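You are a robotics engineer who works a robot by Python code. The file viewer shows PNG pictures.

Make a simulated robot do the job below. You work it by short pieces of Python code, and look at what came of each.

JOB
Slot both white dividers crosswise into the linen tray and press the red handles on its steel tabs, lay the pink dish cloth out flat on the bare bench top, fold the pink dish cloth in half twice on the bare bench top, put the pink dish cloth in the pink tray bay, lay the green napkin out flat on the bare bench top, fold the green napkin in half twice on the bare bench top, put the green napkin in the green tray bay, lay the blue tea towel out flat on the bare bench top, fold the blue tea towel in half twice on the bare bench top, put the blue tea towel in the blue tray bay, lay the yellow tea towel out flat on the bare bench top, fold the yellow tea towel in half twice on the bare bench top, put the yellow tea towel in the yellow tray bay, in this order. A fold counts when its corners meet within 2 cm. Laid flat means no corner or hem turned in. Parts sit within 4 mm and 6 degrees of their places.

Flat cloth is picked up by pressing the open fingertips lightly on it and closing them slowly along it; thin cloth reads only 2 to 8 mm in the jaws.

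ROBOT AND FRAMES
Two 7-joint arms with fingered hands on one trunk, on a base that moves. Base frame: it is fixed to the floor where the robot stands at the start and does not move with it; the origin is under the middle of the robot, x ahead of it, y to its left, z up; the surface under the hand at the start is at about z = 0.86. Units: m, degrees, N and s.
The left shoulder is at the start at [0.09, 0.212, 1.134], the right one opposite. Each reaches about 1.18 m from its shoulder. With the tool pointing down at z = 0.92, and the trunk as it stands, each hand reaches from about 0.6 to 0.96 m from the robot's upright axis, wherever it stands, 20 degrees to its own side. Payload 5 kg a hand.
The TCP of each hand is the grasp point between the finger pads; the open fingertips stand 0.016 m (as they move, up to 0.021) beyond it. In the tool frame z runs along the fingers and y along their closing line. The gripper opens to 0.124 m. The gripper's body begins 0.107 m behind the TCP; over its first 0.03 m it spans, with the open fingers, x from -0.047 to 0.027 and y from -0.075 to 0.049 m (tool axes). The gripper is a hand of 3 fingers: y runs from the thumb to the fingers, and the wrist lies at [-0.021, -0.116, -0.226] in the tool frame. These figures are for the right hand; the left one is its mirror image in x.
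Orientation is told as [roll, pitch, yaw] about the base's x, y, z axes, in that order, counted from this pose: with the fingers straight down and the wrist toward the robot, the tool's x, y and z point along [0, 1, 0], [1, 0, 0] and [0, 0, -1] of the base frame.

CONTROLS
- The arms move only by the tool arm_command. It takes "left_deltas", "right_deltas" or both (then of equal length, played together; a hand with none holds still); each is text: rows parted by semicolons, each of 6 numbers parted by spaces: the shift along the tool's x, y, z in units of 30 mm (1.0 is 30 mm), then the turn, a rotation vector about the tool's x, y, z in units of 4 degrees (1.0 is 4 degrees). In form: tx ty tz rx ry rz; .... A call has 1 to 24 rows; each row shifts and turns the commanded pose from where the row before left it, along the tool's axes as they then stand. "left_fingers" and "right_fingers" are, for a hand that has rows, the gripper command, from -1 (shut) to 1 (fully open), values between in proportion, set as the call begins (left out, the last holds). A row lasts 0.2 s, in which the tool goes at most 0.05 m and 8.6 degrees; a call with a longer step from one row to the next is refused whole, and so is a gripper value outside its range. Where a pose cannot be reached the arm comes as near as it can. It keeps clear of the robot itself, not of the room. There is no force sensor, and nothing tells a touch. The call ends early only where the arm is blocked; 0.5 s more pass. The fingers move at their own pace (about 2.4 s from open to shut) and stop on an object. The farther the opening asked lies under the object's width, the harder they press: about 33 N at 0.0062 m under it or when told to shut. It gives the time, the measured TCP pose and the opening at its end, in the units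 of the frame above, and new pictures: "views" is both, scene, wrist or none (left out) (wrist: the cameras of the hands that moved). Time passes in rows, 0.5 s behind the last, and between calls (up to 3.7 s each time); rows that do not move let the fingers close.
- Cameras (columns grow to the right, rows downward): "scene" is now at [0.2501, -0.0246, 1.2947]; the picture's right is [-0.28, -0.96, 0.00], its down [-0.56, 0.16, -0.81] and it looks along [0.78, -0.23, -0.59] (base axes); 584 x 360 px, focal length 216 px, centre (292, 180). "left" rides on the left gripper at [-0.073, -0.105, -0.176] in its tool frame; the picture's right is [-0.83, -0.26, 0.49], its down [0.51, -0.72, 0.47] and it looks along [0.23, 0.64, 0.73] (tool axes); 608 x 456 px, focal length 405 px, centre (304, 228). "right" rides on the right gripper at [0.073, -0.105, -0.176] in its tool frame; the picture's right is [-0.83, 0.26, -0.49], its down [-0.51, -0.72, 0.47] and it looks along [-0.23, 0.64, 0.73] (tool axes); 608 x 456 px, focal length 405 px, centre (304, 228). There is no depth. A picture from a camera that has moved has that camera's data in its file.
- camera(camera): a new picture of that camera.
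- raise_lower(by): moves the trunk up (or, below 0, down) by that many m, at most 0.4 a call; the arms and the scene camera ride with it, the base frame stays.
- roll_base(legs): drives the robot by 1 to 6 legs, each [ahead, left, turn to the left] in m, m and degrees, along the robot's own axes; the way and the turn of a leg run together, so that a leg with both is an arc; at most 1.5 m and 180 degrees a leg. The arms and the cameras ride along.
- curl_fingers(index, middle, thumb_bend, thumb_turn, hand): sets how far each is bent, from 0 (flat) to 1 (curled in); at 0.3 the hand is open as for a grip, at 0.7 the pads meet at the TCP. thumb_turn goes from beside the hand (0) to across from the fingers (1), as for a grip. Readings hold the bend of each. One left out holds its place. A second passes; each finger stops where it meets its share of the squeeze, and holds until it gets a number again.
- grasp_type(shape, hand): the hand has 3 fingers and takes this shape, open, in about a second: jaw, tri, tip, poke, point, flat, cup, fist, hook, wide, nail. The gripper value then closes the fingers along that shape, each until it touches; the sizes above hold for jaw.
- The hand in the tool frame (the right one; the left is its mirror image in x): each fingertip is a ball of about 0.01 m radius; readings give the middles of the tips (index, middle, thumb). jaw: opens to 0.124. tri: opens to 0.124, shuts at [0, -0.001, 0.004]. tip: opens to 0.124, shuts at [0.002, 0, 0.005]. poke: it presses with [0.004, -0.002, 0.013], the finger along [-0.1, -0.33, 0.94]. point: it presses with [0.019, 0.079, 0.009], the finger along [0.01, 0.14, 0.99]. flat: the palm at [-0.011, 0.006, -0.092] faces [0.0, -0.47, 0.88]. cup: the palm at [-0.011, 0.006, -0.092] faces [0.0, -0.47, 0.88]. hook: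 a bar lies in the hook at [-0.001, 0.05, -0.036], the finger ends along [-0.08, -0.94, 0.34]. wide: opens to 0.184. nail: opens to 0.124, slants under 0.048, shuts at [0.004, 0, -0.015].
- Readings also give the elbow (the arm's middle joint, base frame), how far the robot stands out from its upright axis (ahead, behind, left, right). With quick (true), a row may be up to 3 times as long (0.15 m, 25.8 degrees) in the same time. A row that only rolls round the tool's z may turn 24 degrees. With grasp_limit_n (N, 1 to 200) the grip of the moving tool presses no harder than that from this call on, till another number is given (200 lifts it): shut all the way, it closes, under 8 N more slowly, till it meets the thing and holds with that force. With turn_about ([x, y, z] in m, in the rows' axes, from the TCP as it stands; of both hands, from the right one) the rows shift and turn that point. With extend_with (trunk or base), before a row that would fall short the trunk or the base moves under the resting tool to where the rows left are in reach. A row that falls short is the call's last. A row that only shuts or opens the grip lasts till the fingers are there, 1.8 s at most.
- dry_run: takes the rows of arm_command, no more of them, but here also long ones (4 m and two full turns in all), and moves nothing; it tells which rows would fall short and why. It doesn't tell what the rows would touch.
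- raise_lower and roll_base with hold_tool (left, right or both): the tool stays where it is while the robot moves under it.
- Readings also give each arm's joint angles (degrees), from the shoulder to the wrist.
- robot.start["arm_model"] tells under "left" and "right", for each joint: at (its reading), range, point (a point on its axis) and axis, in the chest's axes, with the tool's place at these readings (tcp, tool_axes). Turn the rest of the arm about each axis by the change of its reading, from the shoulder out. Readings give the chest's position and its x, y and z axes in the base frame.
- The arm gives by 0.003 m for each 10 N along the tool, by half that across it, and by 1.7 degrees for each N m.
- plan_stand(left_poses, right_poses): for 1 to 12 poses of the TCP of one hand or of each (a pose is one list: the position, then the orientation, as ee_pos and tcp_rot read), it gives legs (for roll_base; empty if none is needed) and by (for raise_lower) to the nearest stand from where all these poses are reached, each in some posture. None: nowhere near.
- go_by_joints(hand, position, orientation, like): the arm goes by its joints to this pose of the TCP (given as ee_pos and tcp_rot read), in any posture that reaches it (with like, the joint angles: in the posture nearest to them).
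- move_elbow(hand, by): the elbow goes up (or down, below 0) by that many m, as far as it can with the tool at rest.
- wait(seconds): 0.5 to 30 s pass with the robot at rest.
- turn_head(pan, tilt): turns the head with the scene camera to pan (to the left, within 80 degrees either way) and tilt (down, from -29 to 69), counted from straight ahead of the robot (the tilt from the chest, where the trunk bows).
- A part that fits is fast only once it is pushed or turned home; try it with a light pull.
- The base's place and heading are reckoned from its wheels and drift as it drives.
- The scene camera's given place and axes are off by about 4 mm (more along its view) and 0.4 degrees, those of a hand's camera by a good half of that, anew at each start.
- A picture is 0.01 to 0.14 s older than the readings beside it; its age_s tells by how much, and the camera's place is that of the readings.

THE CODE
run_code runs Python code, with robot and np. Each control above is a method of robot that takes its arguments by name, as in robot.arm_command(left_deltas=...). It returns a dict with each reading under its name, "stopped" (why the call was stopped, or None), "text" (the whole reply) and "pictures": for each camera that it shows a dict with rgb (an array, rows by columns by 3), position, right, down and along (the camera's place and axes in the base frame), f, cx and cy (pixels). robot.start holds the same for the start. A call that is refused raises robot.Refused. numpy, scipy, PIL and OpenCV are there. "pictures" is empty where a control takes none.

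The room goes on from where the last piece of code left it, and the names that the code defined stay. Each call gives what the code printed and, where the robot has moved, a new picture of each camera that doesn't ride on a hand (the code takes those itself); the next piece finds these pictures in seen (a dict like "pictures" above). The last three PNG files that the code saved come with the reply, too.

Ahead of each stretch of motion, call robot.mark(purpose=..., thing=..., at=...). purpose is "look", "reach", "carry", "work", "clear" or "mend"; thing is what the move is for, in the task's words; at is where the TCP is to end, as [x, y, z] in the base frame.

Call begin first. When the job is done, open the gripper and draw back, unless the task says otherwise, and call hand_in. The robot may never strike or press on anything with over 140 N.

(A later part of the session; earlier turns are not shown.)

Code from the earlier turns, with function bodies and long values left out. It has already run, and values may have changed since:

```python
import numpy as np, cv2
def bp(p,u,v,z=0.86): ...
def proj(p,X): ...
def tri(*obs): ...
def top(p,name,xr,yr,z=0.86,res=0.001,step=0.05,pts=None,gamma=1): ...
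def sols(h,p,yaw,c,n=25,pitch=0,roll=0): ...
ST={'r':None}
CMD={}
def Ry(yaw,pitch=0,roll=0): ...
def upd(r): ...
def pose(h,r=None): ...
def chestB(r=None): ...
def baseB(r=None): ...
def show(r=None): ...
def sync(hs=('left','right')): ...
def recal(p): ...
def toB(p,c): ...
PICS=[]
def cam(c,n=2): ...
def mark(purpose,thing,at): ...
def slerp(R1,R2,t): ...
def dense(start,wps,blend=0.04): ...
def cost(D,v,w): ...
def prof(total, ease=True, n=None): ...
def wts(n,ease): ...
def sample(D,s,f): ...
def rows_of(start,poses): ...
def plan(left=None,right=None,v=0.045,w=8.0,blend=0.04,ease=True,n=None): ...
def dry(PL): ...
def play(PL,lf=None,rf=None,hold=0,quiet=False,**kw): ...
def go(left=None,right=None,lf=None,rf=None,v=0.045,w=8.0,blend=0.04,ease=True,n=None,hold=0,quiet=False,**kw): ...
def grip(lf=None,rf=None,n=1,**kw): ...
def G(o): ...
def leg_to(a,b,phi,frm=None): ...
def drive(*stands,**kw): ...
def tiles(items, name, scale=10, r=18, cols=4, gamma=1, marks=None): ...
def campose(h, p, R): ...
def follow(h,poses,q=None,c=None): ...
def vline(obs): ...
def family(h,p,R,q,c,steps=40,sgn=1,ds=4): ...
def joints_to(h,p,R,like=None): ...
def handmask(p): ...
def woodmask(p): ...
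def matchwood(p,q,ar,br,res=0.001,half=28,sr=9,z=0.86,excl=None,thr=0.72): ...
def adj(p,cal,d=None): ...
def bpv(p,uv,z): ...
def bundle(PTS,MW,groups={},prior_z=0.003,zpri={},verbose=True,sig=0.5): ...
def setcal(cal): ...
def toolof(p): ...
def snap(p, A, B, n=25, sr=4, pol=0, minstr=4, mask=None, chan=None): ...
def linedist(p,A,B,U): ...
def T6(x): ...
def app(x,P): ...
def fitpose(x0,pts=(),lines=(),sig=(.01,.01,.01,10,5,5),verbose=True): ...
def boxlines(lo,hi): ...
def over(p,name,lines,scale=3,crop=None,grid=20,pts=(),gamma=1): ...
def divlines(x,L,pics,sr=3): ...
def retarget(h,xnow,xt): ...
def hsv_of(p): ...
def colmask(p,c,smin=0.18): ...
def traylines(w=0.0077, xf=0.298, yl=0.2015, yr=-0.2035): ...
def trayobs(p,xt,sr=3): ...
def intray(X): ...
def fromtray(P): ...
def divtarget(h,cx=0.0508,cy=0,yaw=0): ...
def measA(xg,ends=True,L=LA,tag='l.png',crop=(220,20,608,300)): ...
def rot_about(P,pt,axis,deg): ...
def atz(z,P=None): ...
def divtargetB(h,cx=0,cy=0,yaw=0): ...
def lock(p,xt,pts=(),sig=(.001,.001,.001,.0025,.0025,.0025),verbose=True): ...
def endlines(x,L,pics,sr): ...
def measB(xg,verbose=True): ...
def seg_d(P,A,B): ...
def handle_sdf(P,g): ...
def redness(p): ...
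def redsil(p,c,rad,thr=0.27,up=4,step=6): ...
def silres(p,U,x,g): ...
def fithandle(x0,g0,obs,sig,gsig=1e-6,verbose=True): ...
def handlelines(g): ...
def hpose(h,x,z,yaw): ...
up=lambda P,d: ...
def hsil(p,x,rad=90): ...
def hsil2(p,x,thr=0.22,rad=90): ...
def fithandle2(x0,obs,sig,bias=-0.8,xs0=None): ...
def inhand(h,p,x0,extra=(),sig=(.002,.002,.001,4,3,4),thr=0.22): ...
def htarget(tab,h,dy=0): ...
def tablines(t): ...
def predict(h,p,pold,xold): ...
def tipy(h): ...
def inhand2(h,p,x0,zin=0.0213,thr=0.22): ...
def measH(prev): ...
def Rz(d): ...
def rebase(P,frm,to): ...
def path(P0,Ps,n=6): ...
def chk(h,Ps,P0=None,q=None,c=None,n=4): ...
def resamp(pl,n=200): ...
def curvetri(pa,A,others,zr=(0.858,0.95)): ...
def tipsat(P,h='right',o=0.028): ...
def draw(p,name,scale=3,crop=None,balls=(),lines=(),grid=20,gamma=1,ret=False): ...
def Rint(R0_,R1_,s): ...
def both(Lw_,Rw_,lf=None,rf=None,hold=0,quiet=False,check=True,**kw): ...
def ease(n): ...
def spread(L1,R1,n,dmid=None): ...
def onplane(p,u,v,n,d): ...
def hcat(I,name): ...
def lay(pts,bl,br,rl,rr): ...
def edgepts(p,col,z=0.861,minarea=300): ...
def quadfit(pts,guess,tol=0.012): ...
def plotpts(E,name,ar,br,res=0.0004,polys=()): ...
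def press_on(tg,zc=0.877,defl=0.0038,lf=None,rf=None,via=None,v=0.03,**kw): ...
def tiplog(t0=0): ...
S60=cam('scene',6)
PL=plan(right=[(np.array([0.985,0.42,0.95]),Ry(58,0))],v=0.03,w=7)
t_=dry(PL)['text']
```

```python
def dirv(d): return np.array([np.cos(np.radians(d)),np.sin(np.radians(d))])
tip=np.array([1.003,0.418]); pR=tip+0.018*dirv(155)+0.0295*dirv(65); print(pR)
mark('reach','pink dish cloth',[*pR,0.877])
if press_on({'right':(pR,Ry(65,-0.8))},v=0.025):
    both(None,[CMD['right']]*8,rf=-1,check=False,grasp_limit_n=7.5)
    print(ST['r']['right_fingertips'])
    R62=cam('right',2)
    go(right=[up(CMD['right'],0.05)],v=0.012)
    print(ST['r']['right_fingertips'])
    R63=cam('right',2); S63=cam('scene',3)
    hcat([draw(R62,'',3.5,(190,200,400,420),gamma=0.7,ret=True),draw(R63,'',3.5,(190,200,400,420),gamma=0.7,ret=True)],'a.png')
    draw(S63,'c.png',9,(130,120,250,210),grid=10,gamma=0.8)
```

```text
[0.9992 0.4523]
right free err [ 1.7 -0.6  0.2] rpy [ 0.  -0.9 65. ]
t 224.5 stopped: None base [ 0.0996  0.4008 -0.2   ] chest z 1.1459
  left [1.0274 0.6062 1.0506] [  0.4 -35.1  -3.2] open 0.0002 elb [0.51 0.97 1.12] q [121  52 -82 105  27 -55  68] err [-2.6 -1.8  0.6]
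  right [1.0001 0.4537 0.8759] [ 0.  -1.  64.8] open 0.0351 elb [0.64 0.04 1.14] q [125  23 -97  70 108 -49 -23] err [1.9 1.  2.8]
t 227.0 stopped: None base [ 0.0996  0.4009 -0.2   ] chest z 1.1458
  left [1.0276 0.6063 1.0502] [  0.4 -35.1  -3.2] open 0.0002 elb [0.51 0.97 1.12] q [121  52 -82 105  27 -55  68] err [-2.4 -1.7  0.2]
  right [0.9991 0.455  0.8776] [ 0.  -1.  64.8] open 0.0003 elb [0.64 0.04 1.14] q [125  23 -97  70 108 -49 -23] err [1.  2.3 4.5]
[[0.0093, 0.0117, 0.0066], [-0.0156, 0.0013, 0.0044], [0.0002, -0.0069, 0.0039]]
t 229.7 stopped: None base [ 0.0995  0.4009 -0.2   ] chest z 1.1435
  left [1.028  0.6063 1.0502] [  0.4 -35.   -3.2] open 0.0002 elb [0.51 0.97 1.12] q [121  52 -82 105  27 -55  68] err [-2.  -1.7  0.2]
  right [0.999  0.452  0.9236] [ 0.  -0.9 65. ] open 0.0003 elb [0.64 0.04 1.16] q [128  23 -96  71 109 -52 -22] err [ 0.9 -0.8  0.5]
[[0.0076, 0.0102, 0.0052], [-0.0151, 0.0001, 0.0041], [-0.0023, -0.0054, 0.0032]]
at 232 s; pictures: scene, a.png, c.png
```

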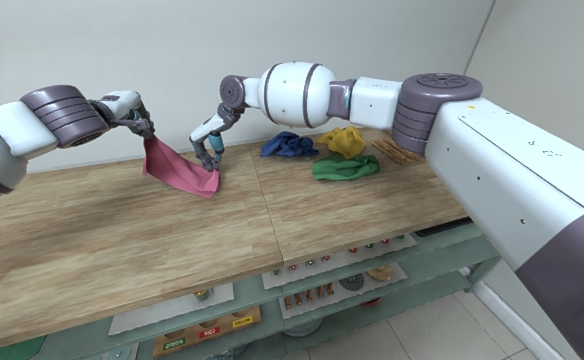

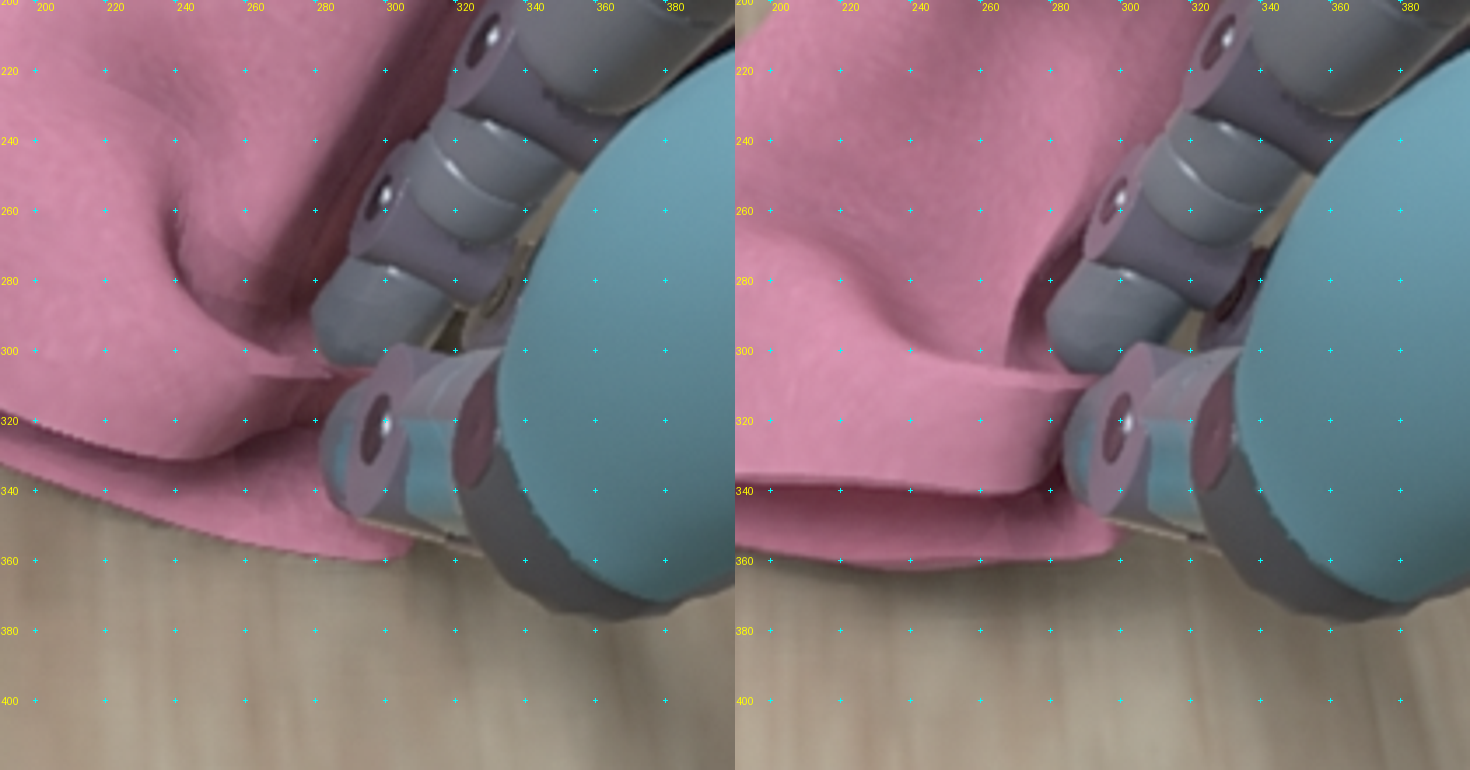

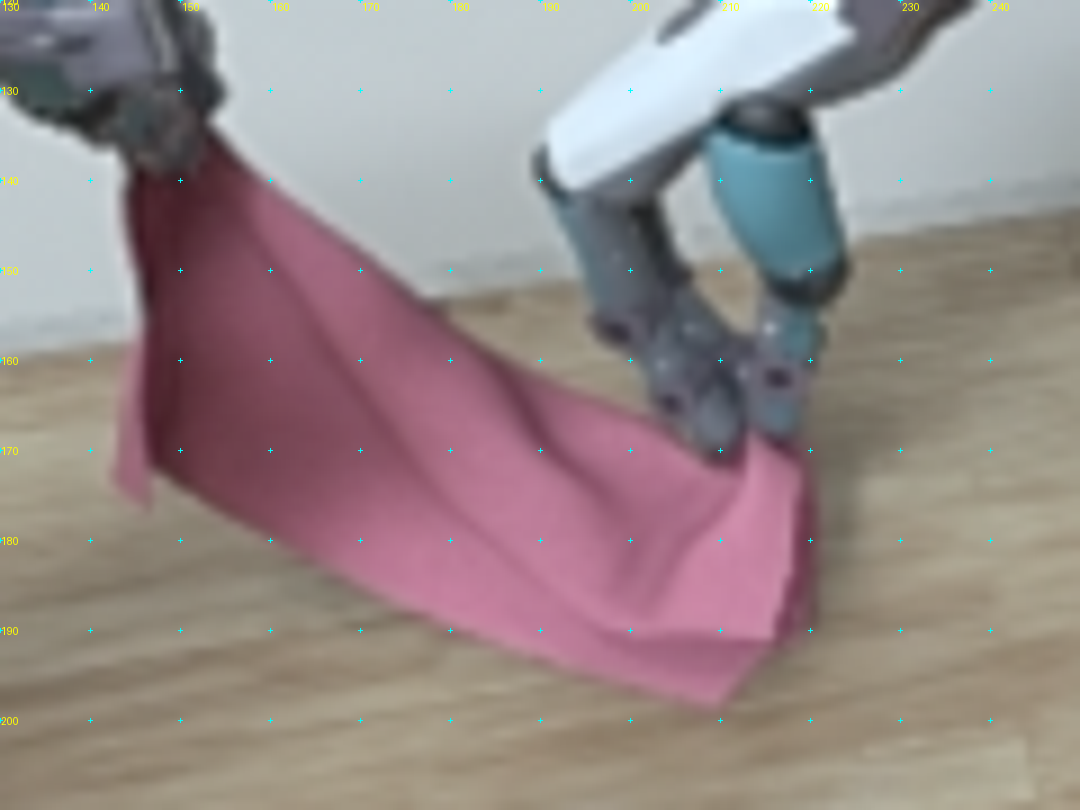

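```python
mark('mend','pink dish cloth',[0.88,0.36,1.25])
HR=(np.array([0.88,0.36,1.25]),Ry(65,-15,-20))
HL=(np.array([0.83,0.60,1.05]),Ry(-5,0,-58))
PL=plan(right=[(np.array([0.96,0.43,1.08]),Ry(65,-8,-8)),HR],left=[(np.array([0.97,0.68,1.09]),Ry(-5,-25,-15)),(np.array([0.87,0.66,1.07]),Ry(-5,-8,-45)),HL],v=0.026,w=6,blend=0.05)
t_=dry(PL)['text']; print(t_[:100])
if t_.startswith('every'):
    both([CMD['left']]*2,None,lf=G(0.04),check=False,quiet=True)
    play(PL,hold=2)
```

```text
every row is in reach
left fingertips at the last pose, as now bent (base frame): [[0.957, 0.354, 1.
t 237.5 stopped: None base [ 0.0996  0.4009 -0.2   ] chest z 1.1481
  left [0.8288 0.598  1.0518] [-57.9   0.   -4.9] open 0.0395 elb [0.37 1.06 1.11] q [114  73 -76 112 113 -33  42] err [-1.2 -2.   1.8]
  right [0.8797 0.3604 1.2482] [-20.  -15.2  65. ] open 0.0003 elb [ 0.51 -0.12  1.31] q [152  44 -92 101  99 -50  -6] err [-0.3  0.4 -1.8]
at 238 s; pictures: scene
```

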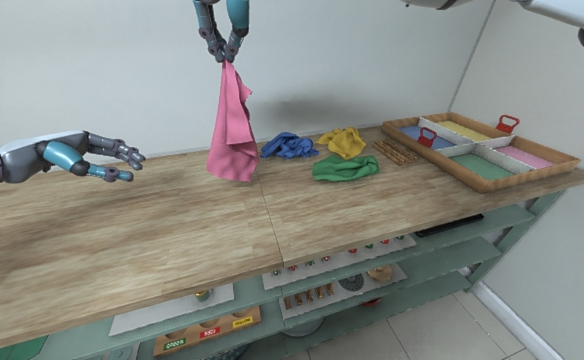

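```python
S64=cam('scene',3); L64=cam('left',2)
hcat([draw(S64,'',5,(185,40,300,210),grid=10,gamma=0.8,ret=True),draw(L64,'',2.2,(280,60,608,446),gamma=0.7,ret=True)],'a.png')
```

```text
at 240 s; pictures: a.png
```

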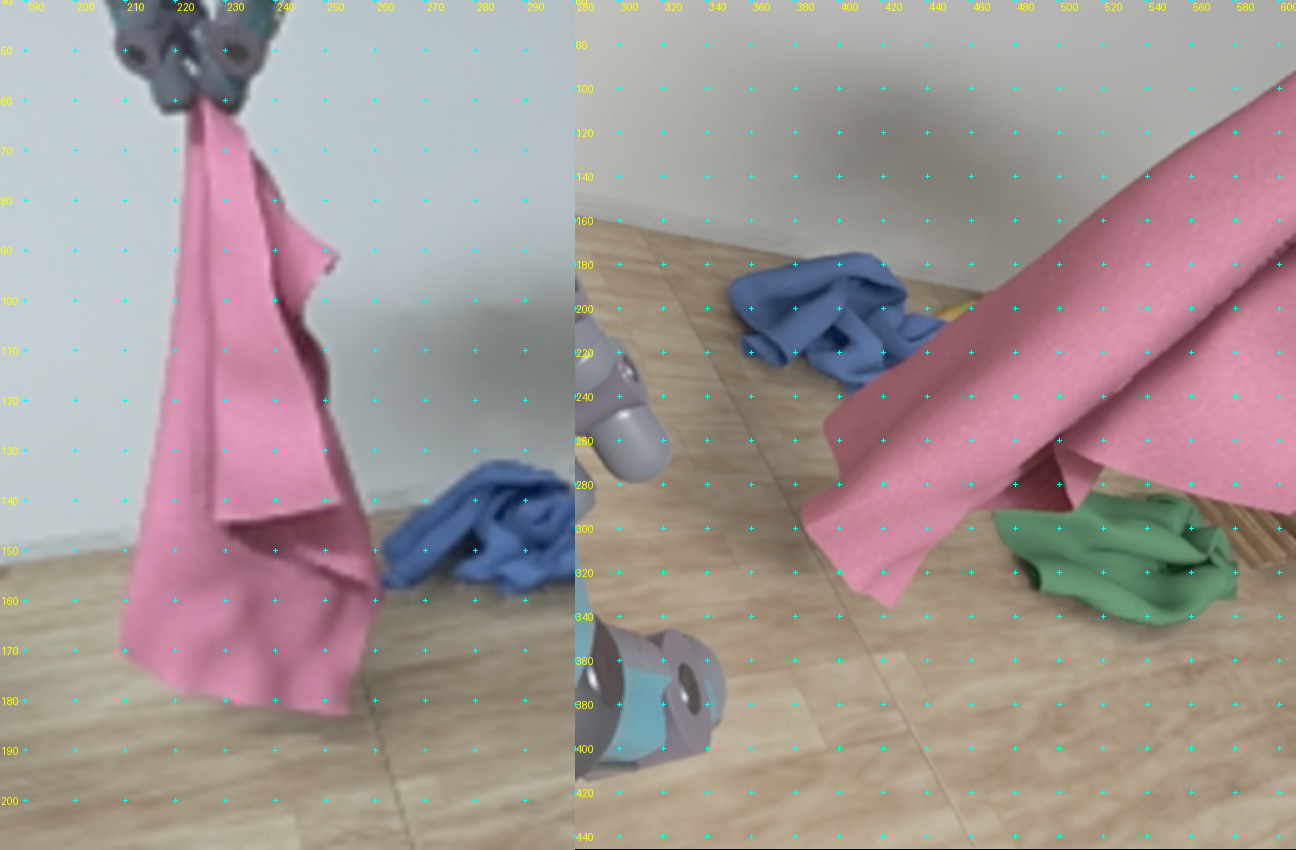

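```python
S64=cam('scene',5); L64=cam('left',3)
pin=pose('right')[0]+0.01*pose('right')[1][:,2]
def rayline(p,u,v,zs): return [bp(p,u,v,z) for z in zs]
for uv in [(393,253),(383,293),(423,336),(505,292)]:
    print(uv,[(round(z,2),np.round(proj(S64,bp(L64,*uv,z)),0).tolist(),round(np.linalg.norm(bp(L64,*uv,z)-pin),3)) for z in (0.90,0.93,0.96,0.99,1.02)])
hcat([draw(S64,'',10,(200,125,270,195),grid=10,gamma=0.8,ret=True),draw(L64,'',4.5,(370,200,530,355),gamma=0.7,ret=True)],'a.png')
```

```text
(393, 253) [(0.9, [261.0, 163.0], np.float64(0.367)), (0.93, [249.0, 161.0], np.float64(0.325)), (0.96, [236.0, 159.0], np.float64(0.289)), (0.99, [220.0, 157.0], np.float64(0.26)), (1.02, [202.0, 154.0], np.float64(0.242))]
(383, 293) [(0.9, [246.0, 176.0], np.float64(0.344)), (0.93, [234.0, 174.0], np.float64(0.313)), (0.96, [220.0, 171.0], np.float64(0.288)), (0.99, [204.0, 168.0], np.float64(0.27)), (1.02, [186.0, 164.0], np.float64(0.26))]
(423, 336) [(0.9, [257.0, 186.0], np.float64(0.34)), (0.93, [244.0, 183.0], np.float64(0.31)), (0.96, [229.0, 179.0], np.float64(0.285)), (0.99, [211.0, 176.0], np.float64(0.267)), (1.02, [191.0, 171.0], np.float64(0.258))]
(505, 292) [(0.9, [322.0, 164.0], np.float64(0.434)), (0.93, [308.0, 162.0], np.float64(0.372)), (0.96, [291.0, 160.0], np.float64(0.314)), (0.99, [272.0, 158.0], np.float64(0.262)), (1.02, [250.0, 155.0], np.float64(0.222))]
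at 240 s; pictures: a.png
```

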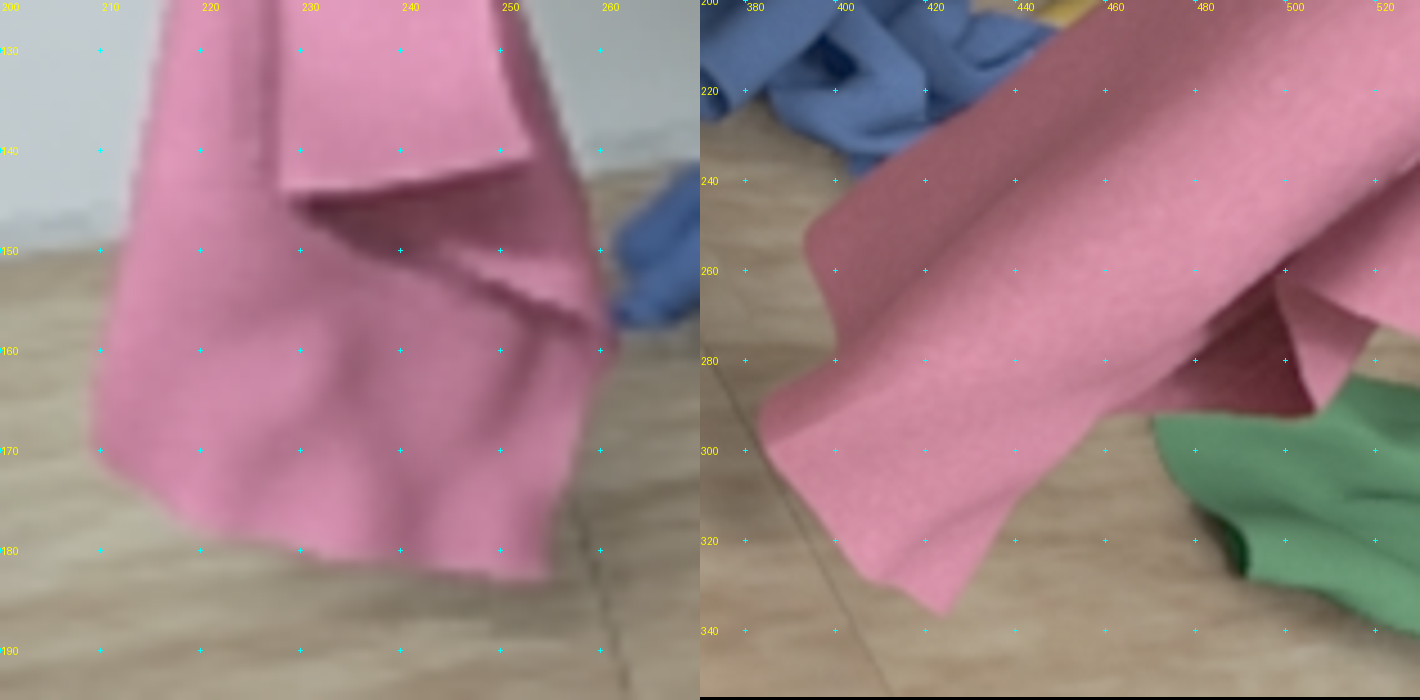

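```python
print(bp(L64,393,253,0.99),bp(L64,383,293,0.98))
HR=(np.array([0.90,0.37,1.26]),Ry(130,-5,-35))
preL=(np.array([0.84,0.56,1.045]),Ry(-10,0,-70))
chk('right',[HR],n=2)
mark('reach','pink dish cloth',[0.85,0.42,1.02])
PL=plan(right=[HR],left=[preL],v=0.03,w=5.5)
t_=dry(PL)['text']; print(t_[:100])
if t_.startswith('every'): play(PL,hold=2)
```

```text
[0.9276 0.4214 0.99  ] [0.8875 0.4523 0.98  ]
right [0.89  0.365 1.255] [-29. -12.  98.] q [142.  42. -80.  91. 122. -58. -54.] e 0.0 elb [ 0.55 -0.11  1.26]
right [0.9  0.37 1.26] [-35.  -5. 130.] q [137.  34. -72.  75. 134. -80. -90.] e 0.0 elb [ 0.59 -0.05  1.24]
every row is in reach
left fingertips at the last pose, as now bent (base frame): [[0.98, 0.303, 1.0
t 243.6 stopped: None base [ 0.0995  0.4009 -0.2   ] chest z 1.142
  left [0.8421 0.5569 1.0453] [-69.8   0.   -9.9] open 0.0395 elb [0.39 1.04 1.08] q [106  68 -72 108 132 -30  27] err [ 2.1 -3.1  0.3]
  right [0.8983 0.3694 1.2608] [-35.   -5.3 129.8] open 0.0003 elb [ 0.59 -0.05  1.24] q [137  33 -71  75 134 -80 -90] err [-1.7 -0.6  0.8]
at 244 s; pictures: scene
```

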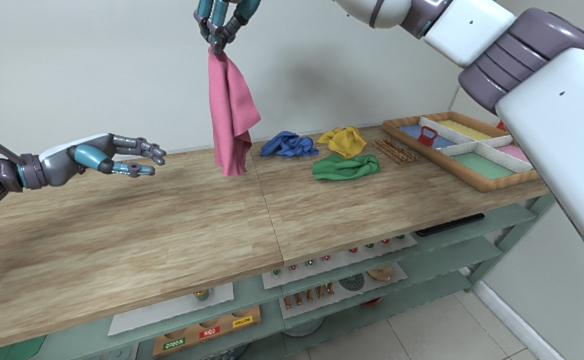

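```python
S65=cam('scene',3); L65=cam('left',2)
hcat([draw(S65,'',5,(175,40,290,210),grid=10,gamma=0.8,ret=True),draw(L65,'',2.2,(280,70,608,456),gamma=0.7,ret=True)],'a.png')
```

```text
at 245 s; pictures: a.png
```

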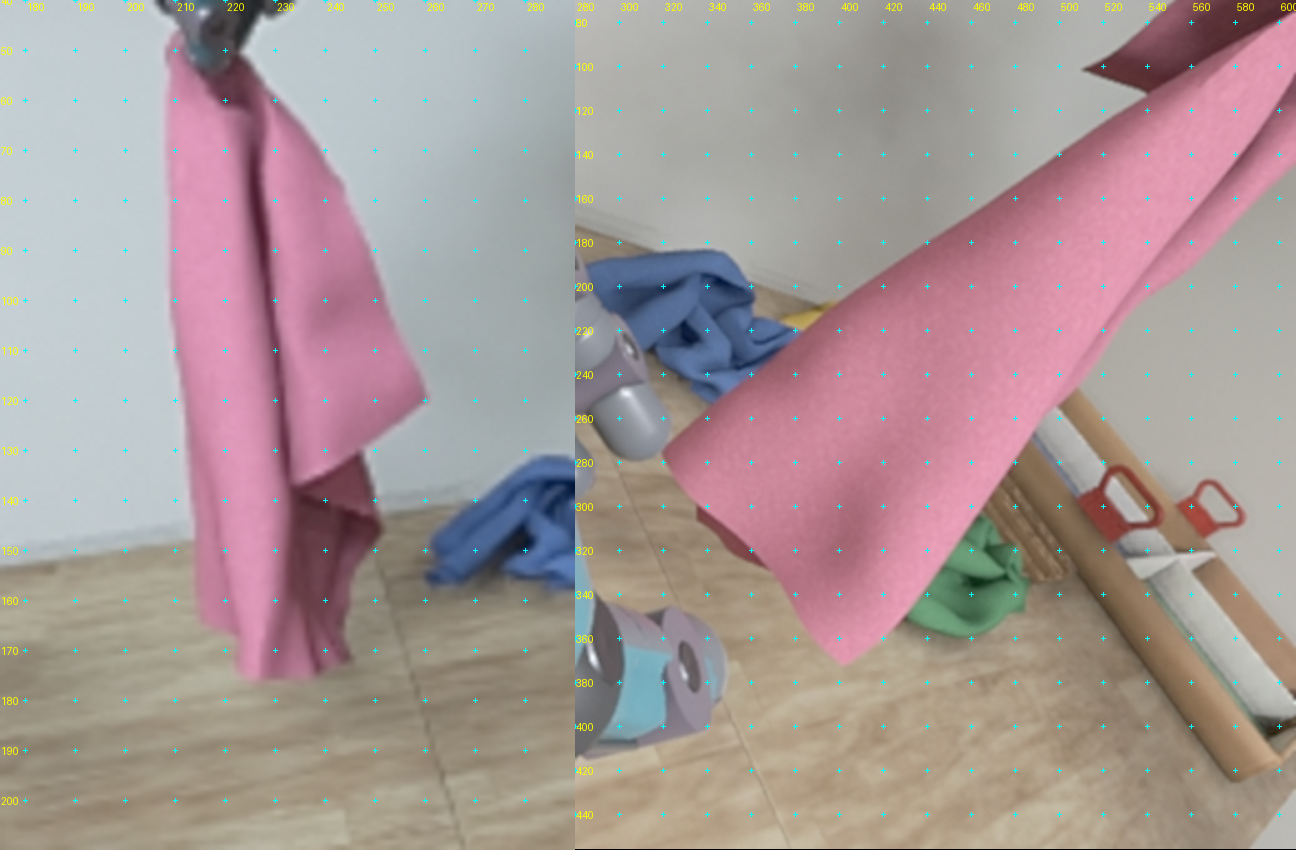

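```python
S65=cam('scene',6); L65=cam('left',4)
c1=tri((L65,320,275),(S65,215,165)); c2=tri((L65,402,373),(S65,224,176)); c3=tri((L65,335,305),(S65,245,172)); print(c1,c2,c3,sep='\n')
pin=pose('right')[0]+0.01*pose('right')[1][:,2]; print([np.linalg.norm(c[0]-pin) for c in (c1,c2,c3)])
hcat([draw(S65,'',11,(200,120,260,185),grid=10,gamma=0.8,ret=True),draw(L65,'',4.5,(305,215,465,385),gamma=0.8,ret=True)],'a.png')
```

```text
(array([0.9177, 0.4377, 0.9742]), [array([-3. ,  5.3]), array([ 0.2, -2. ])])
(array([0.8168, 0.4141, 0.9923]), [array([-0.2,  0.4]), array([ 0. , -0.2])])
(array([0.923 , 0.3596, 0.9253]), [array([-0.3,  0.6]), array([ 0. , -0.2])])
[np.float64(0.28616192841895166), np.float64(0.2770204471959975), np.float64(0.3282996454551525)]
at 245 s; pictures: a.png
```

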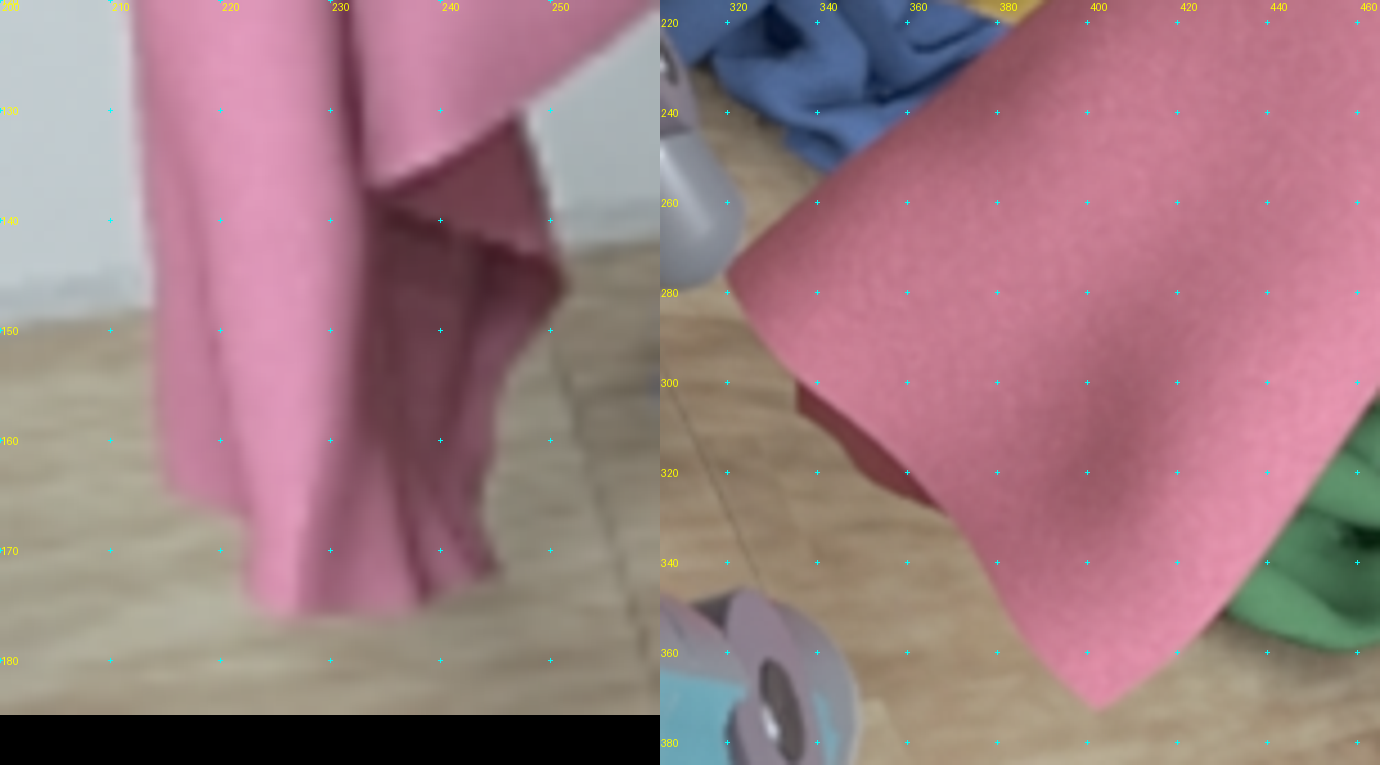

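```python
HR=(np.array([0.87,0.37,1.26]),Ry(150,0,-38))
preL=(np.array([0.905,0.53,1.04]),Ry(-40,0,-70))
chk('right',[HR],n=1); chk('left',[preL],n=2)
PL=plan(right=[HR],left=[preL],v=0.025,w=5)
t_=dry(PL)['text']; print(t_[:100])
if t_.startswith('every'): play(PL,hold=2)
```

```text
right [0.87 0.37 1.26] [-38.   0. 150.] q [ 136.   31.  -68.   72.  138.  -93. -106.] e 0.0 elb [ 0.6  -0.03  1.23]
left [0.872 0.545 1.042] [-70.  -0. -25.] q [105.  57. -66.  91. 142. -50.  12.] e 0.0 elb [0.47 0.99 1.05]
left [0.905 0.53  1.04 ] [-70.   0. -40.] q [108.  45. -66.  73. 145. -70.   3.] e 0.0 elb [0.54 0.92 1.04]
every row is in reach
left fingertips at the last pose, as now bent (base frame): [[1.022, 0.248, 1.
t 247.0 stopped: None base [ 0.0995  0.4009 -0.2   ] chest z 1.1459
  left [0.9058 0.5294 1.0372] [-70.   -0.2 -40.1] open 0.0395 elb [0.54 0.92 1.04] q [107  44 -65  72 144 -70   2] err [ 0.8 -0.6 -2.8]
  right [0.8705 0.3702 1.2602] [-37.9  -0.2 150.1] open 0.0003 elb [ 0.6  -0.03  1.23] q [ 135   31  -68   72  137  -93 -106] err [0.5 0.2 0.2]
at 247 s; pictures: scene
```

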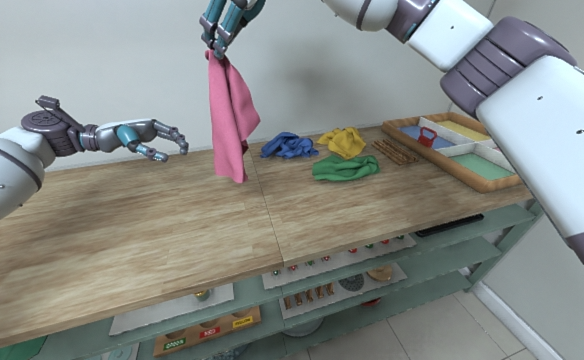

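```python
S66=cam('scene',3); L66=cam('left',2)
hcat([draw(S66,'',5,(165,40,280,210),grid=10,gamma=0.8,ret=True),draw(L66,'',2.2,(280,70,608,456),gamma=0.7,ret=True)],'a.png')
```

```text
at 248 s; pictures: a.png
```

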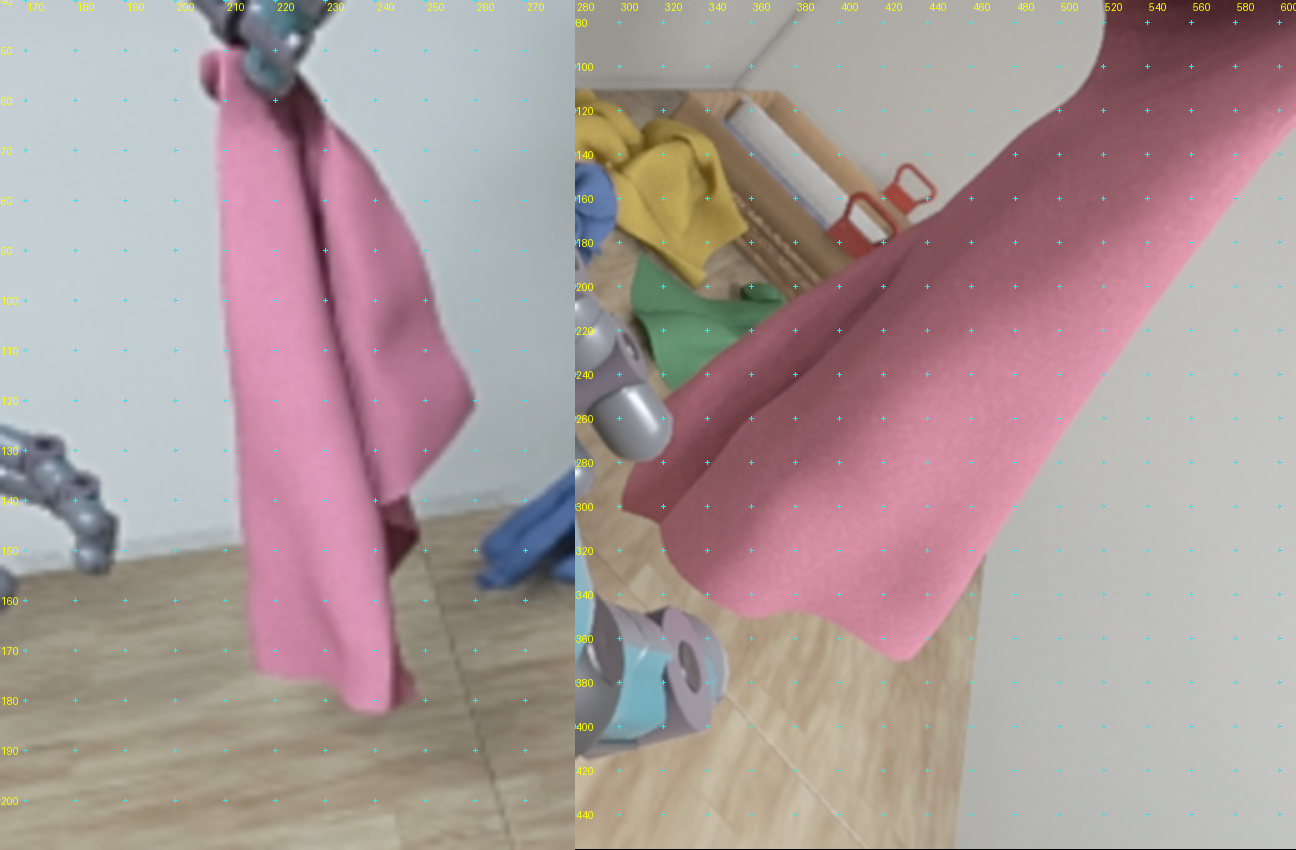

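```python
S66=cam('scene',6); L66=cam('left',4)
print(tri((L66,302,302),(S66,248,179)), tri((L66,428,370),(S66,237,183)), tri((L66,357,350),(S66,216,174)),sep='\n')
pin=pose('right')[0]+0.01*pose('right')[1][:,2]
for uv in [(315,308),(320,252),(380,213)]:
    print(uv,[(round(z,2),np.round(bp(L66,*uv,z),3).tolist(),np.round(proj(S66,bp(L66,*uv,z)),0).tolist(),round(float(np.linalg.norm(bp(L66,*uv,z)-pin)),3)) for z in (0.96,0.99,1.02,1.05)])
hcat([draw(S66,'',11,(205,125,265,190),grid=10,gamma=0.8,ret=True),draw(L66,'',4.5,(290,215,450,385),gamma=0.6,ret=True)],'a.png')
```

```text
(array([0.9039, 0.3539, 0.9151]), [array([-0.6,  1.8]), array([ 0.2, -0.6])])
(array([0.7904, 0.3857, 0.9876]), [array([-0.4,  1.8]), array([ 0.3, -0.6])])
(array([0.852 , 0.4353, 0.9825]), [array([-0.1,  0.4]), array([ 0. , -0.1])])
(315, 308) [(0.96, [0.895, 0.406, 0.96], [228.0, 170.0], 0.295), (0.99, [0.898, 0.449, 0.99], [210.0, 163.0], 0.274), (1.02, [0.901, 0.493, 1.02], [190.0, 156.0], 0.262), (1.05, [0.904, 0.537, 1.05], [168.0, 147.0], 0.26)]
(320, 252) [(0.96, [0.93, 0.33, 0.96], [253.0, 160.0], 0.301), (0.99, [0.928, 0.385, 0.99], [233.0, 155.0], 0.268), (1.02, [0.926, 0.44, 1.02], [211.0, 148.0], 0.247), (1.05, [0.924, 0.494, 1.05], [187.0, 142.0], 0.24)]
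(380, 213) [(0.96, [0.917, 0.106, 0.96], [323.0, 152.0], 0.4), (0.99, [0.917, 0.194, 0.99], [297.0, 147.0], 0.322), (1.02, [0.917, 0.282, 1.02], [268.0, 142.0], 0.254), (1.05, [0.917, 0.37, 1.05], [235.0, 136.0], 0.207)]
at 248 s; pictures: a.png
```

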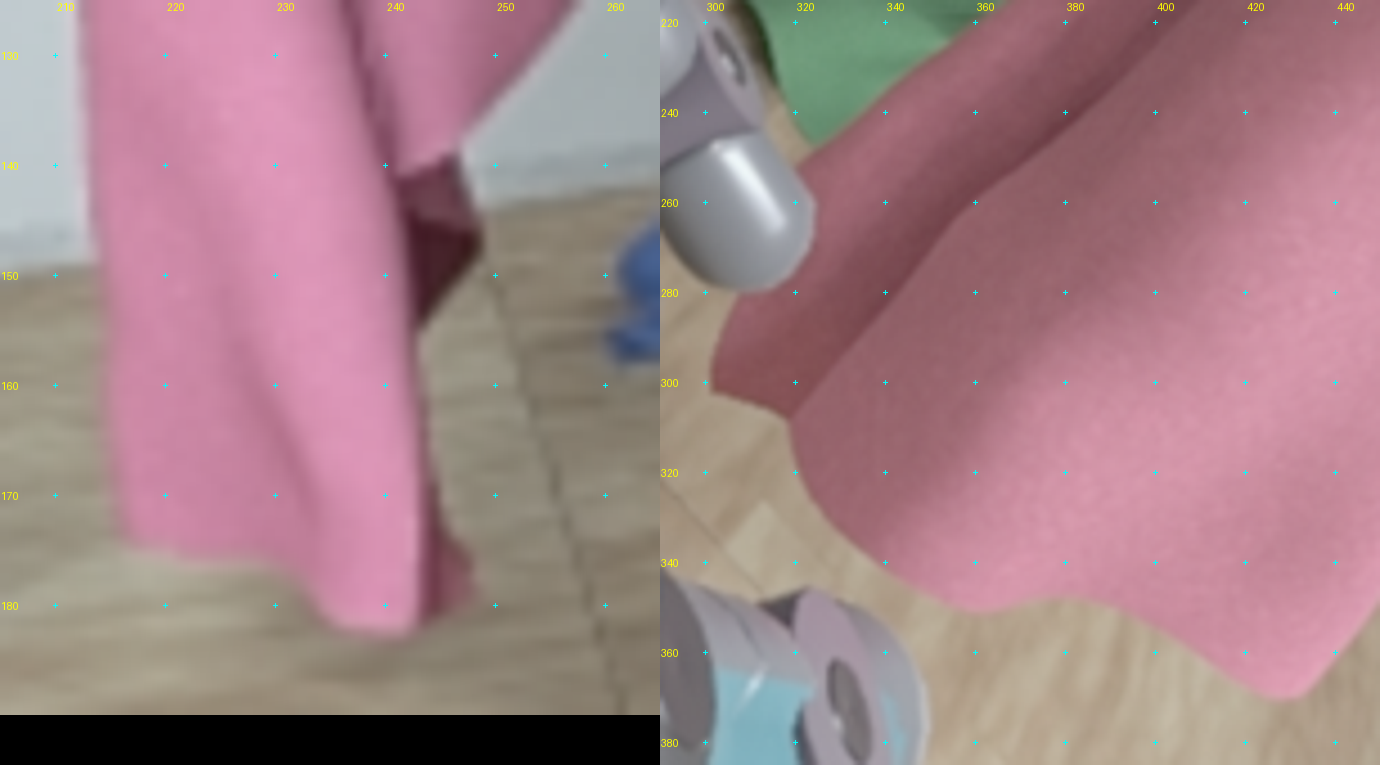

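```python
gL=(np.array([0.881,0.433,1.0]),Ry(-55,0,-72))
pre=(gL[0]-0.055*gL[1][:,2],gL[1])
chk('left',[pre,gL],n=1)
mark('reach','pink dish cloth',gL[0])
go(left=[pre],v=0.022,w=6,quiet=True); show()
L67=cam('left',2); S67=cam('scene',2)
hcat([draw(S67,'',8,(175,120,265,200),grid=10,gamma=0.8,ret=True),draw(L67,'',3,(250,200,470,420),gamma=0.6,balls=tipsat(gL,'left',0.04),ret=True)],'a.png')
```

```text
left [0.924 0.463 1.017] [-72.   0. -55.] q [109.  29. -67.  53. 146. -87.  -5.] e 0.0 elb [0.62 0.81 1.04]
left [0.881 0.433 1.   ] [-72.   0. -55.] q [106.  33. -67.  66. 145. -79.  -3.] e 0.0 elb [0.6  0.84 1.02]
t 249.1 stopped: None base [ 0.0995  0.4009 -0.2   ] chest z 1.1442
  left [0.9261 0.4622 1.0171] [-71.8   0.  -55. ] open 0.0395 elb [0.62 0.81 1.03] q [108  28 -63  53 142 -88  -4] err [ 2.3 -0.8  0.1]
  right [0.8704 0.3705 1.2605] [-37.9  -0.2 150.1] open 0.0003 elb [ 0.61 -0.03  1.23] q [ 135   31  -68   72  137  -94 -106] err [0.4 0.5 0.5]
at 250 s; pictures: scene, a.png
```

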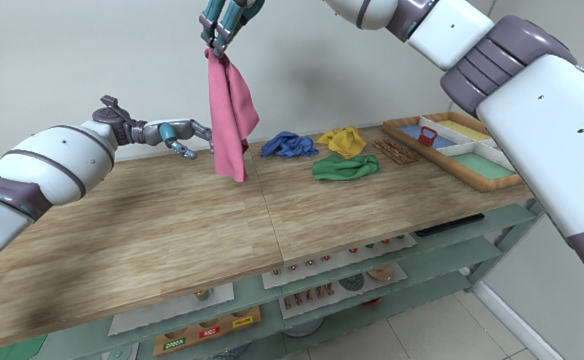

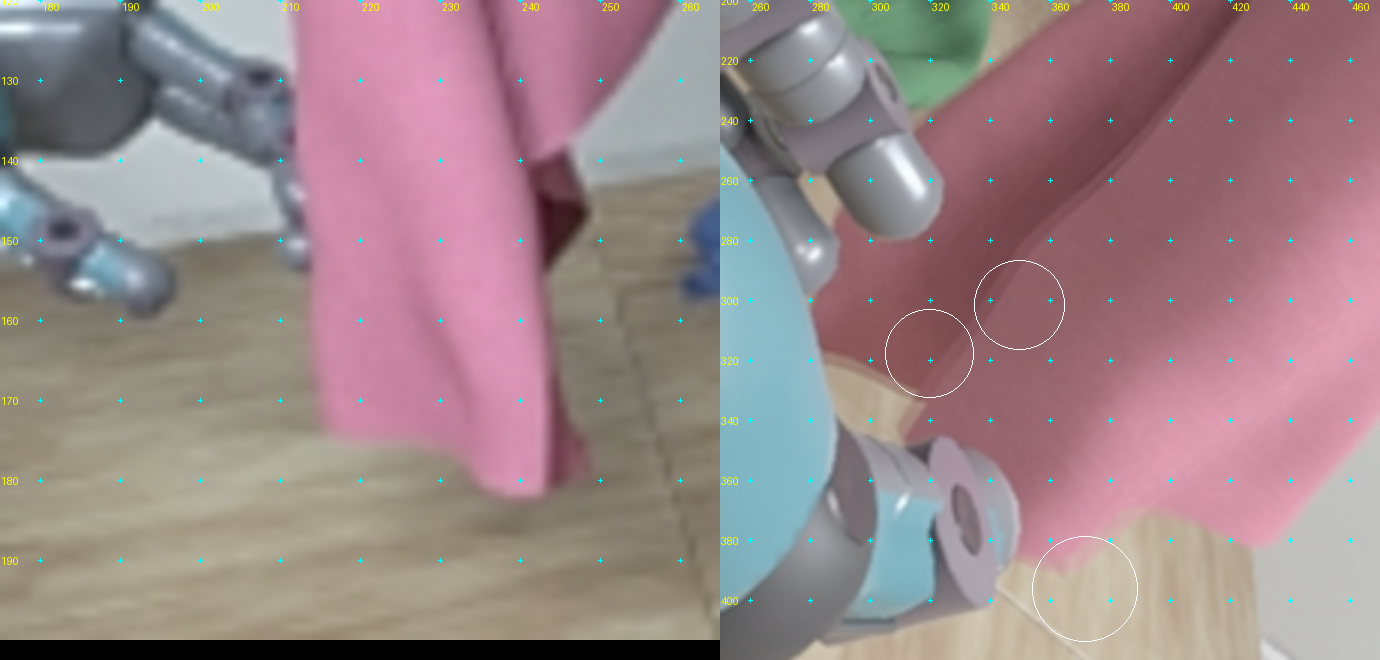

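```python
L67=cam('left',3)
hh=curvetri(L67,[(312,341),(328,318),(352,281),(385,250)],[(L66,[(318,312),(319,307),(335,286),(355,262),(390,235),(408,215)])],zr=(0.93,1.12))
draw(L67,'a.png',5,(280,220,440,400),gamma=0.6)
```

```text
(312, 341) [0.895 0.422 0.974] 0.2
(328, 318) [0.898 0.417 0.993] 0.1
(352, 281) [0.902 0.402 1.017] 0.3
(385, 250) [0.899 0.39  1.044] 0.2
at 250 s; pictures: a.png
```

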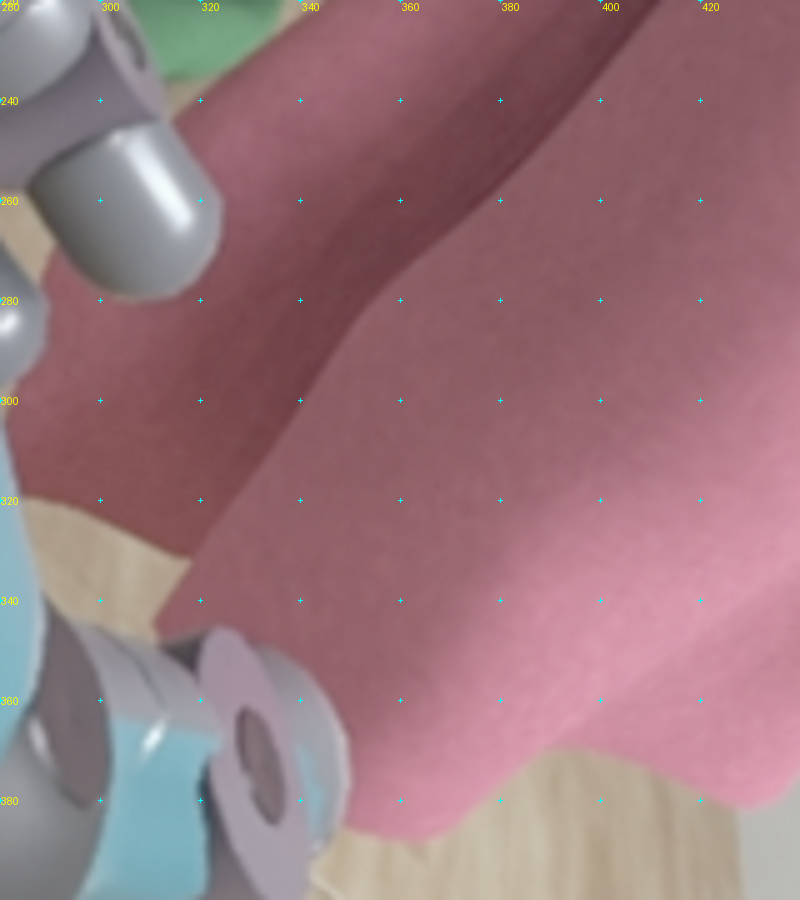

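```python
gL=(np.array([0.875,0.420,0.994]),Ry(-58,0,-72))
go(left=[(np.array([0.915,0.424,1.002]),Ry(-58,0,-72)),gL],lf=G(0.046),v=0.016,blend=0.02,quiet=True)
L68=cam('left',1)
grip(lf=-1,n=5,grasp_limit_n=12)
L69=cam('left',2); print(ST['r']['left_fingertips'])
hcat([draw(L68,'',3.3,(240,210,450,420),gamma=0.6,ret=True),draw(L69,'',3.3,(240,210,450,420),gamma=0.6,ret=True)],'a.png')
```

```text
t 254.6 stopped: None base [ 0.0995  0.4009 -0.2   ] chest z 1.1451
  left [0.8761 0.4197 0.9916] [-71.8  -0.  -58. ] open 0.0001 elb [0.6  0.82 1.  ] q [104  30 -63  64 142 -82  -2] err [ 1.1 -0.3 -2.4]
  right [0.8707 0.3701 1.2602] [-37.9  -0.2 150.1] open 0.0003 elb [ 0.61 -0.03  1.23] q [ 135   31  -68   72  137  -93 -106] err [0.7 0.1 0.2]
[[-0.0092, 0.0062, 0.0053], [0.0151, 0.0063, 0.0051], [-0.0002, -0.012, 0.0052]]
at 256 s; pictures: scene, a.png
```

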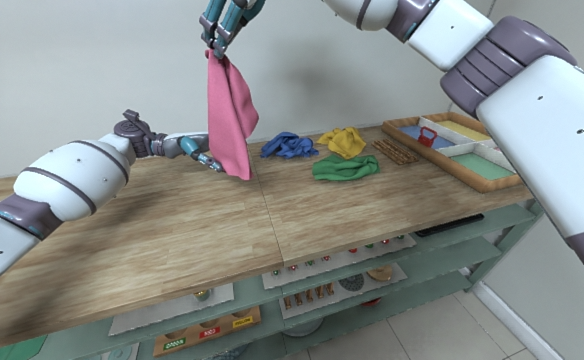

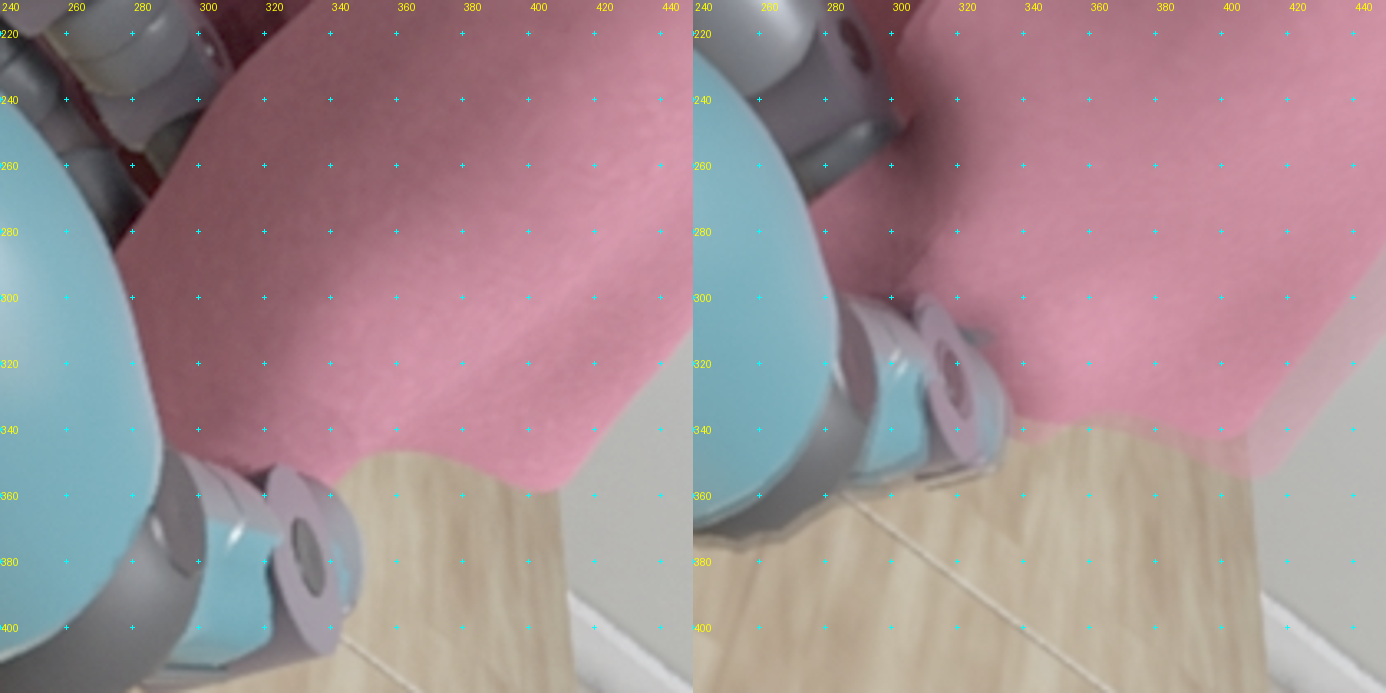

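```python
mark('mend','pink dish cloth',[0.89,0.60,1.25])
A_,B_=spread((np.array([0.89,0.585,1.19]),Ry(-55,-10,-5)),(np.array([0.87,0.36,1.20]),Ry(100,-5,-15)),10,dmid=0.02)
if both(A_,B_):
    HL=(np.array([0.89,0.60,1.25]),Ry(-68,-15,48)); preR=(np.array([0.82,0.40,1.045]),Ry(5,0,65))
    PL=plan(left=[HL],right=[(np.array([0.85,0.31,1.17]),Ry(60,0,10)),preR],v=0.03,w=8,blend=0.04)
    t_=dry(PL)['text']; print(t_[:300])
    if t_.startswith('every'):
        both(None,[CMD['right']]*2,rf=G(0.04),check=False,quiet=True)
        play(PL,hold=1)
```

```text
t 258.9 stopped: None base [ 0.0995  0.4009 -0.2   ] chest z 1.1444
  left [0.8902 0.5819 1.1901] [ -4.7  -9.6 -55.4] open 0.0001 elb [0.52 0.95 1.17] q [128  50 -64  89 107 -74 -11] err [ 0.2 -3.1  0.1]
  right [0.8697 0.3604 1.1995] [-14.9  -5.3 100.3] open 0.0003 elb [ 0.57 -0.08  1.26] q [142  38 -82  86 127 -71 -54] err [-0.3  0.4 -0.5]
every row is in reach
left fingertips at the last pose, as now bent (base frame): [[1.013, 0.34, 1.24], [1.027, 0.347, 1.259], [1.018, 0.356, 1.245]]
right fingertips at the last pose, as now bent (base frame): [[0.907, 0.181, 1.05], [0.895, 0.172, 1.03], [0.89, 0.177, 1.042]]
t 265.4 stopped: None base [ 0.0996  0.4008 -0.2   ] chest z 1.1472
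  left [0.8895 0.5979 1.2501] [ 48.  -14.6 -67.8] open 0.0001 elb [0.46 1.   1.18] q [130  59 -65 114  71 -56 -16] err [-0.5 -2.1  0.1]
  right [0.8212 0.399  1.0446] [65.3  0.   5.1] open 0.0404 elb [ 0.49 -0.13  1.33] q [ 162   44 -141  118  116   12   66] err [ 1.2 -1.  -0.4]
at 266 s; pictures: scene
```

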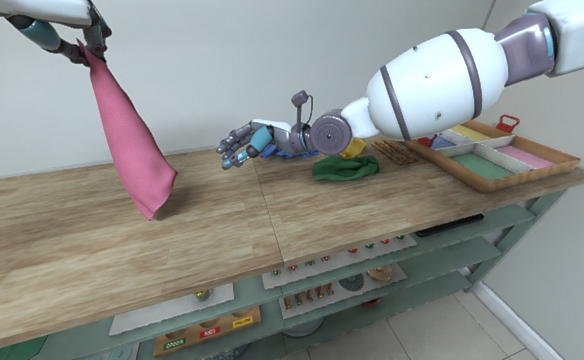

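```python
S70=cam('scene',3); R70=cam('right',2)
hcat([draw(S70,'',5,(85,40,215,215),grid=10,gamma=0.8,ret=True),draw(R70,'',2.2,(0,60,330,456),gamma=0.7,ret=True)],'a.png')
```

```text
at 267 s; pictures: a.png
```

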